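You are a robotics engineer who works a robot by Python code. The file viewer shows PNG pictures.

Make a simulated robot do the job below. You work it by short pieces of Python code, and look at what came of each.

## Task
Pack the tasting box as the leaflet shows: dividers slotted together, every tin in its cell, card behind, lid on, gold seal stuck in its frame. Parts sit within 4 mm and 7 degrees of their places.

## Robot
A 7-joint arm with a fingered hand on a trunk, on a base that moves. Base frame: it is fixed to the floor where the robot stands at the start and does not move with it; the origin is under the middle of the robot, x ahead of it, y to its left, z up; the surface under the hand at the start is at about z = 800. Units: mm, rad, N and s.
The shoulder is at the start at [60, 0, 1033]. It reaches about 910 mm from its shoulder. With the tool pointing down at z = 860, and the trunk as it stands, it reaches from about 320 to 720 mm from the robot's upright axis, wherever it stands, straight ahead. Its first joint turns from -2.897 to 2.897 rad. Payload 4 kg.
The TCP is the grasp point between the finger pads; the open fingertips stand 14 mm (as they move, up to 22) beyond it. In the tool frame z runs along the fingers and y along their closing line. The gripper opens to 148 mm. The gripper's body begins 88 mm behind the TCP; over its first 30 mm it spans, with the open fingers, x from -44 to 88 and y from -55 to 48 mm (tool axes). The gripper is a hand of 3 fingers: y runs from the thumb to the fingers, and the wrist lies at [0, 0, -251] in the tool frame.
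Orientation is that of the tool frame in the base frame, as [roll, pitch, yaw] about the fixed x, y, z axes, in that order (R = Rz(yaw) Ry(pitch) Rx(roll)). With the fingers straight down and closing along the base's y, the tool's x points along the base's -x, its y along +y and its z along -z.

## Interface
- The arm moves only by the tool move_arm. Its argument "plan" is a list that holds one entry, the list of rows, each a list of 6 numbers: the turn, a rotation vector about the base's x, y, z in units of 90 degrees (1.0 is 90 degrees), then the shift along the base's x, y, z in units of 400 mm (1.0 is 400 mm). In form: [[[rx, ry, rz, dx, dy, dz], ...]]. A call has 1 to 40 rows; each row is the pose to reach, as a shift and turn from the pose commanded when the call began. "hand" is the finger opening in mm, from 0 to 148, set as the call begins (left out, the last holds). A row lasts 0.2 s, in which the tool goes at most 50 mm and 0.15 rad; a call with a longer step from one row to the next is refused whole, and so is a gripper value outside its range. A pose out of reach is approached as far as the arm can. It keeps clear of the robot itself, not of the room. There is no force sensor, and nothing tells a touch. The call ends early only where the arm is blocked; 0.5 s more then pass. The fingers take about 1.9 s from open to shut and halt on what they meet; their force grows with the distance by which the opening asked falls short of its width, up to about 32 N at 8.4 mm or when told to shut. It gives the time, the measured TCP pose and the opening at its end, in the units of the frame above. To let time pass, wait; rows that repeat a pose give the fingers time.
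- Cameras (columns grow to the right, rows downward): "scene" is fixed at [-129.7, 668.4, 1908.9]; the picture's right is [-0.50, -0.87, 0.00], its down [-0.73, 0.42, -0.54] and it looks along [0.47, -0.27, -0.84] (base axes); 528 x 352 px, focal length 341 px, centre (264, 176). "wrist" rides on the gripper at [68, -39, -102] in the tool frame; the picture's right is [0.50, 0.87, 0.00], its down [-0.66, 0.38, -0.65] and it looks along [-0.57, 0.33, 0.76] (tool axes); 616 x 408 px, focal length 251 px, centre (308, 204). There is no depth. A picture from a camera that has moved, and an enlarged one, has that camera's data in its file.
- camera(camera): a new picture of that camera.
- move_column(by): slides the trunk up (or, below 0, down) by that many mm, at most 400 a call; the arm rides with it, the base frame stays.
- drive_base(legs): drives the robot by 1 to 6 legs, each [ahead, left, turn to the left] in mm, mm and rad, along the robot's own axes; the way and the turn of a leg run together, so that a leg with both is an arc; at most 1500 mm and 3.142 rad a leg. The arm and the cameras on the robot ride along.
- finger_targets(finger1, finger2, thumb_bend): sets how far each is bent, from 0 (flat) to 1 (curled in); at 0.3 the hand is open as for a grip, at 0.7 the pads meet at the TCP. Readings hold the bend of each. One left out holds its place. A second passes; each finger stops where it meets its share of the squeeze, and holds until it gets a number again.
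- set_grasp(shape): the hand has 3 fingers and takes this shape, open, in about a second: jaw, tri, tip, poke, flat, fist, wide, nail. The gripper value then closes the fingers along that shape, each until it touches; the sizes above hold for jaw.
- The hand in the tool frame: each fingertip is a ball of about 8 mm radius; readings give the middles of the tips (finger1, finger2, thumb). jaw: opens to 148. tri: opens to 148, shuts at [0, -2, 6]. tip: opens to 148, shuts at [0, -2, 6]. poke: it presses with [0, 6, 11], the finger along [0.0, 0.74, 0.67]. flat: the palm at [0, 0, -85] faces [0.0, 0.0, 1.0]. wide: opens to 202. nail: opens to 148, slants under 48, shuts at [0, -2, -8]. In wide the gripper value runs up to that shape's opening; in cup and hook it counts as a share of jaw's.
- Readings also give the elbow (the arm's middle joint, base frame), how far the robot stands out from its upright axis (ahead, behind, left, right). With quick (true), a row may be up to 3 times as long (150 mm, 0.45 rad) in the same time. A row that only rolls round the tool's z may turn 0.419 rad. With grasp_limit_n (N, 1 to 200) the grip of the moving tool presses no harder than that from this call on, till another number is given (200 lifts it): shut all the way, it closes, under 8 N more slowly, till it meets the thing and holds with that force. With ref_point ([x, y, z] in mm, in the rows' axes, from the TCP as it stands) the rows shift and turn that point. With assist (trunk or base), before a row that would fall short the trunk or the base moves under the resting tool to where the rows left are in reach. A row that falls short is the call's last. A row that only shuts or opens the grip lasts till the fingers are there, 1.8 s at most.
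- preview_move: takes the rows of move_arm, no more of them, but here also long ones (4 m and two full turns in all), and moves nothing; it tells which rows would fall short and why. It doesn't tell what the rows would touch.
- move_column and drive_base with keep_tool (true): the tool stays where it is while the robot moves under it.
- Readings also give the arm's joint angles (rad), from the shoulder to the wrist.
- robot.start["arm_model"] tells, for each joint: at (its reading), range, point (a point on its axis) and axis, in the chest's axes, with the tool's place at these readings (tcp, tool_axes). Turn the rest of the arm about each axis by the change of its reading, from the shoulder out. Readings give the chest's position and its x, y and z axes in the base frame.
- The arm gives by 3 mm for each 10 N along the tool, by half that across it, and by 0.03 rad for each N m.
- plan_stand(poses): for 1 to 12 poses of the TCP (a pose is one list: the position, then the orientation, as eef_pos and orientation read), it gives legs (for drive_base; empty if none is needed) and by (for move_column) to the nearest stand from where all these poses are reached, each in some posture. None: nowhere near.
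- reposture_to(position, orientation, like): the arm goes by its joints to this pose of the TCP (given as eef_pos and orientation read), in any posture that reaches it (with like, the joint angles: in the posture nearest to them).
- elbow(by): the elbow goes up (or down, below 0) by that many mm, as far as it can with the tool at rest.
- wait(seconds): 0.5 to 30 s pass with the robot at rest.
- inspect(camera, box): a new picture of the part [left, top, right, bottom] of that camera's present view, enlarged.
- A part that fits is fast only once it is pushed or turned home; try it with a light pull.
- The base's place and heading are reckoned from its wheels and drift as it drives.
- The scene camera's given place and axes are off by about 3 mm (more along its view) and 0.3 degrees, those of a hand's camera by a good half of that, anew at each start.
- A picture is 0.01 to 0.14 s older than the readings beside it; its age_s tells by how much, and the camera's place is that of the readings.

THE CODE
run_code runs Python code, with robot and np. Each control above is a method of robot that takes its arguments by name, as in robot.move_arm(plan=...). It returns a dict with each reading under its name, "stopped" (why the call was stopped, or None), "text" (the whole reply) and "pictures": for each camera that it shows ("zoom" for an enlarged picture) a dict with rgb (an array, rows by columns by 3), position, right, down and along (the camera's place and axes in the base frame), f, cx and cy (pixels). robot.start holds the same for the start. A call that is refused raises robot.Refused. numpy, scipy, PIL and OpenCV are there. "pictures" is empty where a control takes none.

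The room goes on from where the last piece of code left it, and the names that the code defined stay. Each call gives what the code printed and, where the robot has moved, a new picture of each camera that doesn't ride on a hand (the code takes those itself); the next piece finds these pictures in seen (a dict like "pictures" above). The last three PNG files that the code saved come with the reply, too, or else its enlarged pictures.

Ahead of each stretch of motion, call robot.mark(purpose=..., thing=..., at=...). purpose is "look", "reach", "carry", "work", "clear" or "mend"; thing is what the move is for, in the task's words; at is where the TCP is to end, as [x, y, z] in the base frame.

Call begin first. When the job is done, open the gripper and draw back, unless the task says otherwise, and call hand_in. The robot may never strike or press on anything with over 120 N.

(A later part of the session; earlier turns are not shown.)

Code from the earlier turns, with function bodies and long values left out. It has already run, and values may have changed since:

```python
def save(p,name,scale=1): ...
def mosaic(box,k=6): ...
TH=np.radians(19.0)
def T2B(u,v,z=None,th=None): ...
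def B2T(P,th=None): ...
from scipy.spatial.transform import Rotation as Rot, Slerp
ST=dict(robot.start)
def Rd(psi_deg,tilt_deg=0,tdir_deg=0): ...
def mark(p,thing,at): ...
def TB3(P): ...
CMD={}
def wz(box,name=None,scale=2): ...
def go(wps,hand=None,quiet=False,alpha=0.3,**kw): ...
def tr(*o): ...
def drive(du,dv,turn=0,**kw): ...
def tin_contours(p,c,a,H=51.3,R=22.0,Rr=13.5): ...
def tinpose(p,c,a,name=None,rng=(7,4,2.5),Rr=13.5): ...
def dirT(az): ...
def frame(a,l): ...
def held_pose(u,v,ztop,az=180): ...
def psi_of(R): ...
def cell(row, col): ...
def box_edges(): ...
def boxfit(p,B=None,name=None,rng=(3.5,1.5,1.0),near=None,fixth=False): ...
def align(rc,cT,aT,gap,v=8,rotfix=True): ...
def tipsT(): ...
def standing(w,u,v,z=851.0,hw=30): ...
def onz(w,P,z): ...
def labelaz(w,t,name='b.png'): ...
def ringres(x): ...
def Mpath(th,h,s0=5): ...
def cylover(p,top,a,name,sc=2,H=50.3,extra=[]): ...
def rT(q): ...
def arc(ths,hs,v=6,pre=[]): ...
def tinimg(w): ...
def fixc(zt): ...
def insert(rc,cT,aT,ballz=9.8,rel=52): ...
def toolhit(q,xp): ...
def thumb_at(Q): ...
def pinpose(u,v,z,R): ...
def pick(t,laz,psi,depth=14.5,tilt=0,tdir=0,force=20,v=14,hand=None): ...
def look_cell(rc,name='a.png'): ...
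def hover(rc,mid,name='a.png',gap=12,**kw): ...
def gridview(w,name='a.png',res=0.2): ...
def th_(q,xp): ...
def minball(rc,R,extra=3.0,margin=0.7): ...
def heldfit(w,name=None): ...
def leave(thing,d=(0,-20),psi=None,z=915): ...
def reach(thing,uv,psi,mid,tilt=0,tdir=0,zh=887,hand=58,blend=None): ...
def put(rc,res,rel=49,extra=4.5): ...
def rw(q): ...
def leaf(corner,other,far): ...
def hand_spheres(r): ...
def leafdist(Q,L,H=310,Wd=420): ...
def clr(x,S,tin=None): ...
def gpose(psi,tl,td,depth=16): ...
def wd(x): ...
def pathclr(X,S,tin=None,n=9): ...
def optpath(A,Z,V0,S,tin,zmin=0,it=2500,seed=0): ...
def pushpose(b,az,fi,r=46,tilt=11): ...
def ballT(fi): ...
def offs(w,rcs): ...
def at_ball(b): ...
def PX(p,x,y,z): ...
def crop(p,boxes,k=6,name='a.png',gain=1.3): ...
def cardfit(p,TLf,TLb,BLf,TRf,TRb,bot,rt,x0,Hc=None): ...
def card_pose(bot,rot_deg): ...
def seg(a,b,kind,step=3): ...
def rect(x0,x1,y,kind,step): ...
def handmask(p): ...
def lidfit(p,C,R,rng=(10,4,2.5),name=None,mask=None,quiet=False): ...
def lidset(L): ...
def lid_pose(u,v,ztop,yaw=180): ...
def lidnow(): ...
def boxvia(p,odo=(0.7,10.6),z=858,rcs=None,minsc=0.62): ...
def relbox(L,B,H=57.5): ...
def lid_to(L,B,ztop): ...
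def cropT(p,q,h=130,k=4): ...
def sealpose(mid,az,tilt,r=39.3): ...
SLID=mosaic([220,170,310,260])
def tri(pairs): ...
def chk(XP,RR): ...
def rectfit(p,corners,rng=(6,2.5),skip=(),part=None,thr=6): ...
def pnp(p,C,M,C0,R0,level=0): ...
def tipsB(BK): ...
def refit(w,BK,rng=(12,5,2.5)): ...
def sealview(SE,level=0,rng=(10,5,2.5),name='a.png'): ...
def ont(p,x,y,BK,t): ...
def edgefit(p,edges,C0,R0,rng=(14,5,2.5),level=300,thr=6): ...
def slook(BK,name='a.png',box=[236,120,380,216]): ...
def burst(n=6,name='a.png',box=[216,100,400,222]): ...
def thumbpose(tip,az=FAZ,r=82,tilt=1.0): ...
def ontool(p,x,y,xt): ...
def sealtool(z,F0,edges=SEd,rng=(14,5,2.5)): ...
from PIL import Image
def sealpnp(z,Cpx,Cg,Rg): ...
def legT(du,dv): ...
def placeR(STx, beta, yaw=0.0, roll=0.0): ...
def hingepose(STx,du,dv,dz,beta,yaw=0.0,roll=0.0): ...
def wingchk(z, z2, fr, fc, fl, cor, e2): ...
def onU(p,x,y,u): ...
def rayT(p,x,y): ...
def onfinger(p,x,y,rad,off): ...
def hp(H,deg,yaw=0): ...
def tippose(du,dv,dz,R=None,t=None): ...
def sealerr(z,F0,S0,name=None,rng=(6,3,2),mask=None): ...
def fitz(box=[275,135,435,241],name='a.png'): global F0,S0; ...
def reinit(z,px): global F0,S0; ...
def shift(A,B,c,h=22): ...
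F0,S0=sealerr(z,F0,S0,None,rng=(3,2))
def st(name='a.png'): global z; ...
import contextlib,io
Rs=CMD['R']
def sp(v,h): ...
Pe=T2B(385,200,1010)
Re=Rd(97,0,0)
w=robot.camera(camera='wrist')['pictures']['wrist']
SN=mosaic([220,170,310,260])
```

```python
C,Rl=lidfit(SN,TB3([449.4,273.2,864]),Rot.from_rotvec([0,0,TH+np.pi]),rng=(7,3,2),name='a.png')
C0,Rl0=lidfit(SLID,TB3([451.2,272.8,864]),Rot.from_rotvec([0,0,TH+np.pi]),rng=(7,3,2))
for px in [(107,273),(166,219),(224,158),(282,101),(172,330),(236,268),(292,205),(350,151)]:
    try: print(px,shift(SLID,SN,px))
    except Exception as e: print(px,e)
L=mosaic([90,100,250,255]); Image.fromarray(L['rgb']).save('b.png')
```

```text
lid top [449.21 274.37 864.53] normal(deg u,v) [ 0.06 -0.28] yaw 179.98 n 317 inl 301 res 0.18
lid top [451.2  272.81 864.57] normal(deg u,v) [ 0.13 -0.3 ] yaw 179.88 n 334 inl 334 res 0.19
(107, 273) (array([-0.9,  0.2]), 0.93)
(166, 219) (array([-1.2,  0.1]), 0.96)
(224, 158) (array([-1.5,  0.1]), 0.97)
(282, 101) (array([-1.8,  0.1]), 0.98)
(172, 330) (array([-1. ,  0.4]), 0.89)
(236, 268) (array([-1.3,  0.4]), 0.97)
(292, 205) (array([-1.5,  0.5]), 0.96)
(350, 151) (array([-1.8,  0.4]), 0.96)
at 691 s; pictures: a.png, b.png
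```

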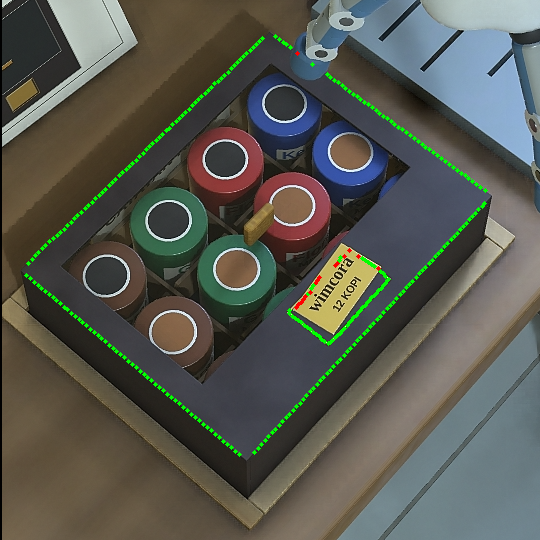

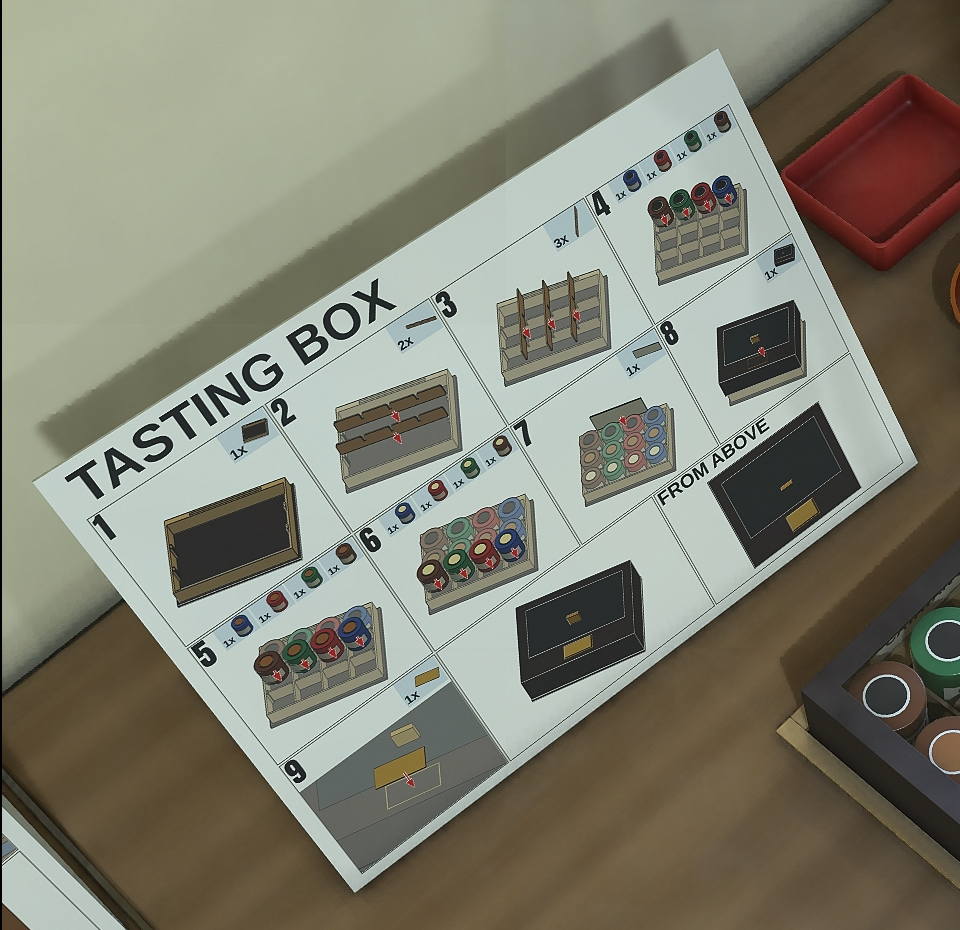

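```python
p=robot.inspect(camera='scene',box=[252,203,296,232])['pictures']['zoom']
Fs=np.array([449.2-59.5,274.4+0.2,864.5,0.]) 
q=PX(SN,677/2,585/2,864.5); print(q)
Fs[:2]=q[:2]
print(p['rgb'].shape,p['f'])
for o in [(0,0),(1,0),(-1,0)]:
    try:
        F,S_=sealerr(SN,Fs+np.r_[o,0,0],Fs+np.r_[o,0,0]+np.array([3.55,-2.77,0,np.radians(7.28)]),'a.png',rng=(3,2,1.5))
    except Exception as e: print(e)
z=wz([318,110,421,178],'b.png',2)
```

```text
[390.90132746 273.09554191 864.5       ]
(352, 528, 3) 4091.6
frame [389.7  273.83 863.32] az -0.12 n 75 res 0.01
seal  [393.3  271.24 863.82] az 7.12 n 138 res 0.12
ERROR du 3.59 dv -2.58  |4.43| mm, 7.24 deg
frame [2425.96  274.31  862.6 ] az -0.22 n 0 res nan
seal  [393.5  270.96 863.1 ] az 7.12 n 138 res 0.19
ERROR du -2032.47 dv -3.34  |2032.47| mm, 7.33 deg
frame [389.76 273.76 863.14] az -0.12 n 76 res 0.01
seal  [393.34 271.16 863.64] az 7.12 n 138 res 0.13
ERROR du 3.58 dv -2.60  |4.43| mm, 7.24 deg
at 691 s; pictures: a.png, b.png
```

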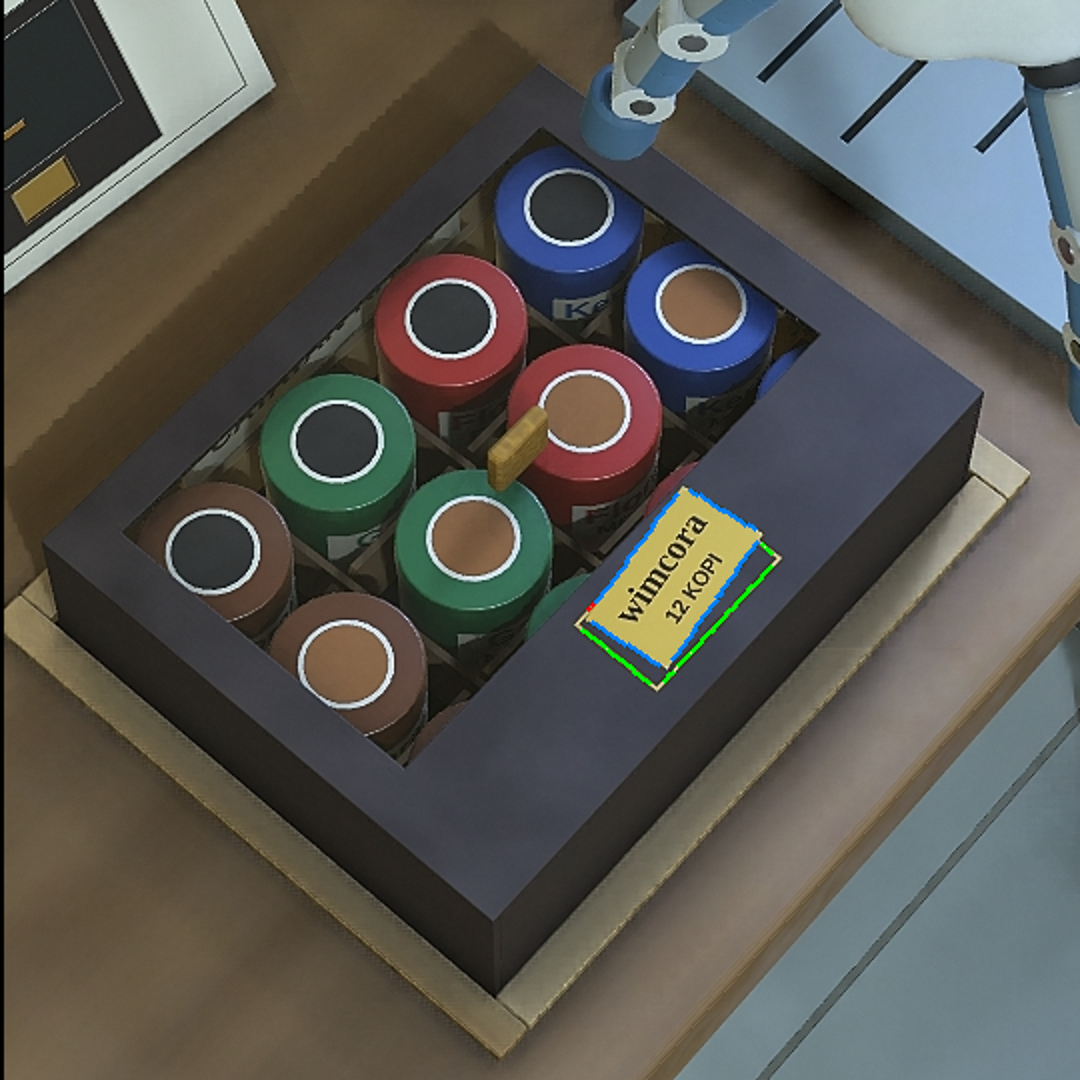

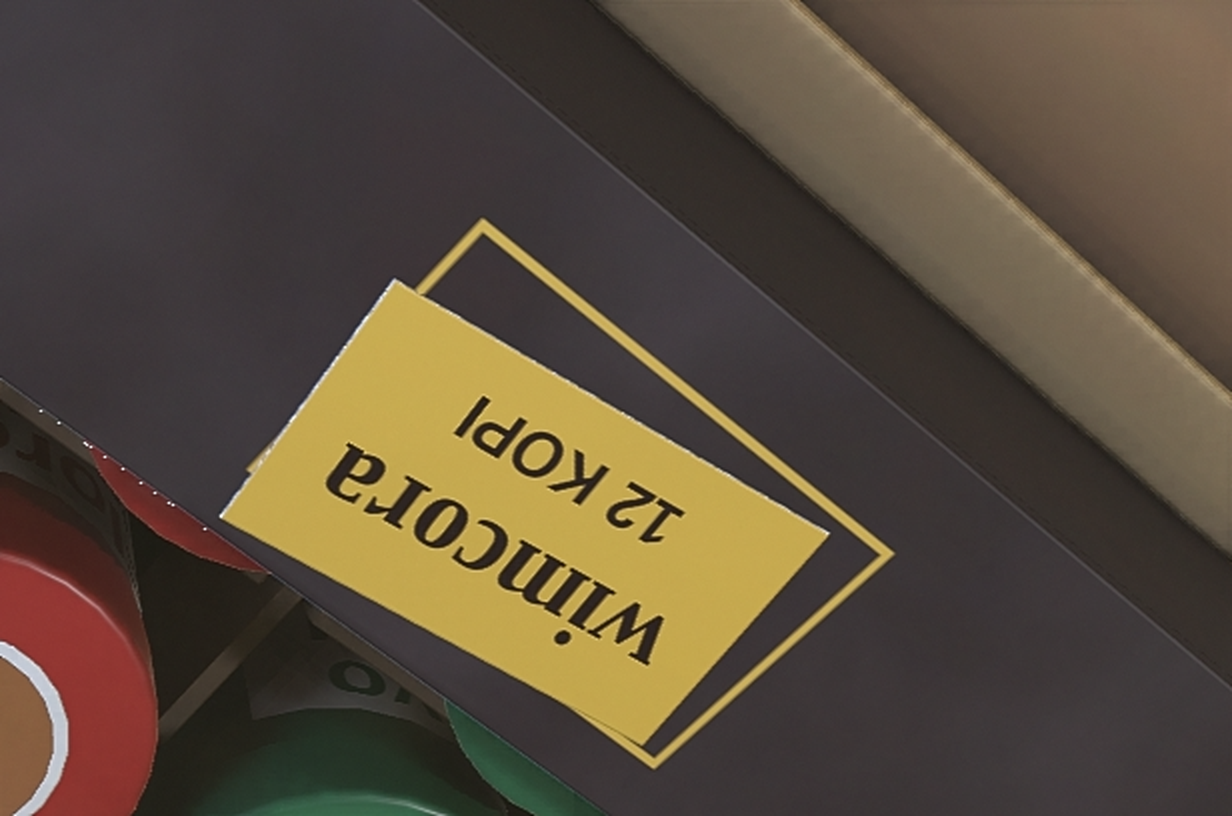

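Request:
hand_in()

```text
Handed in.
```

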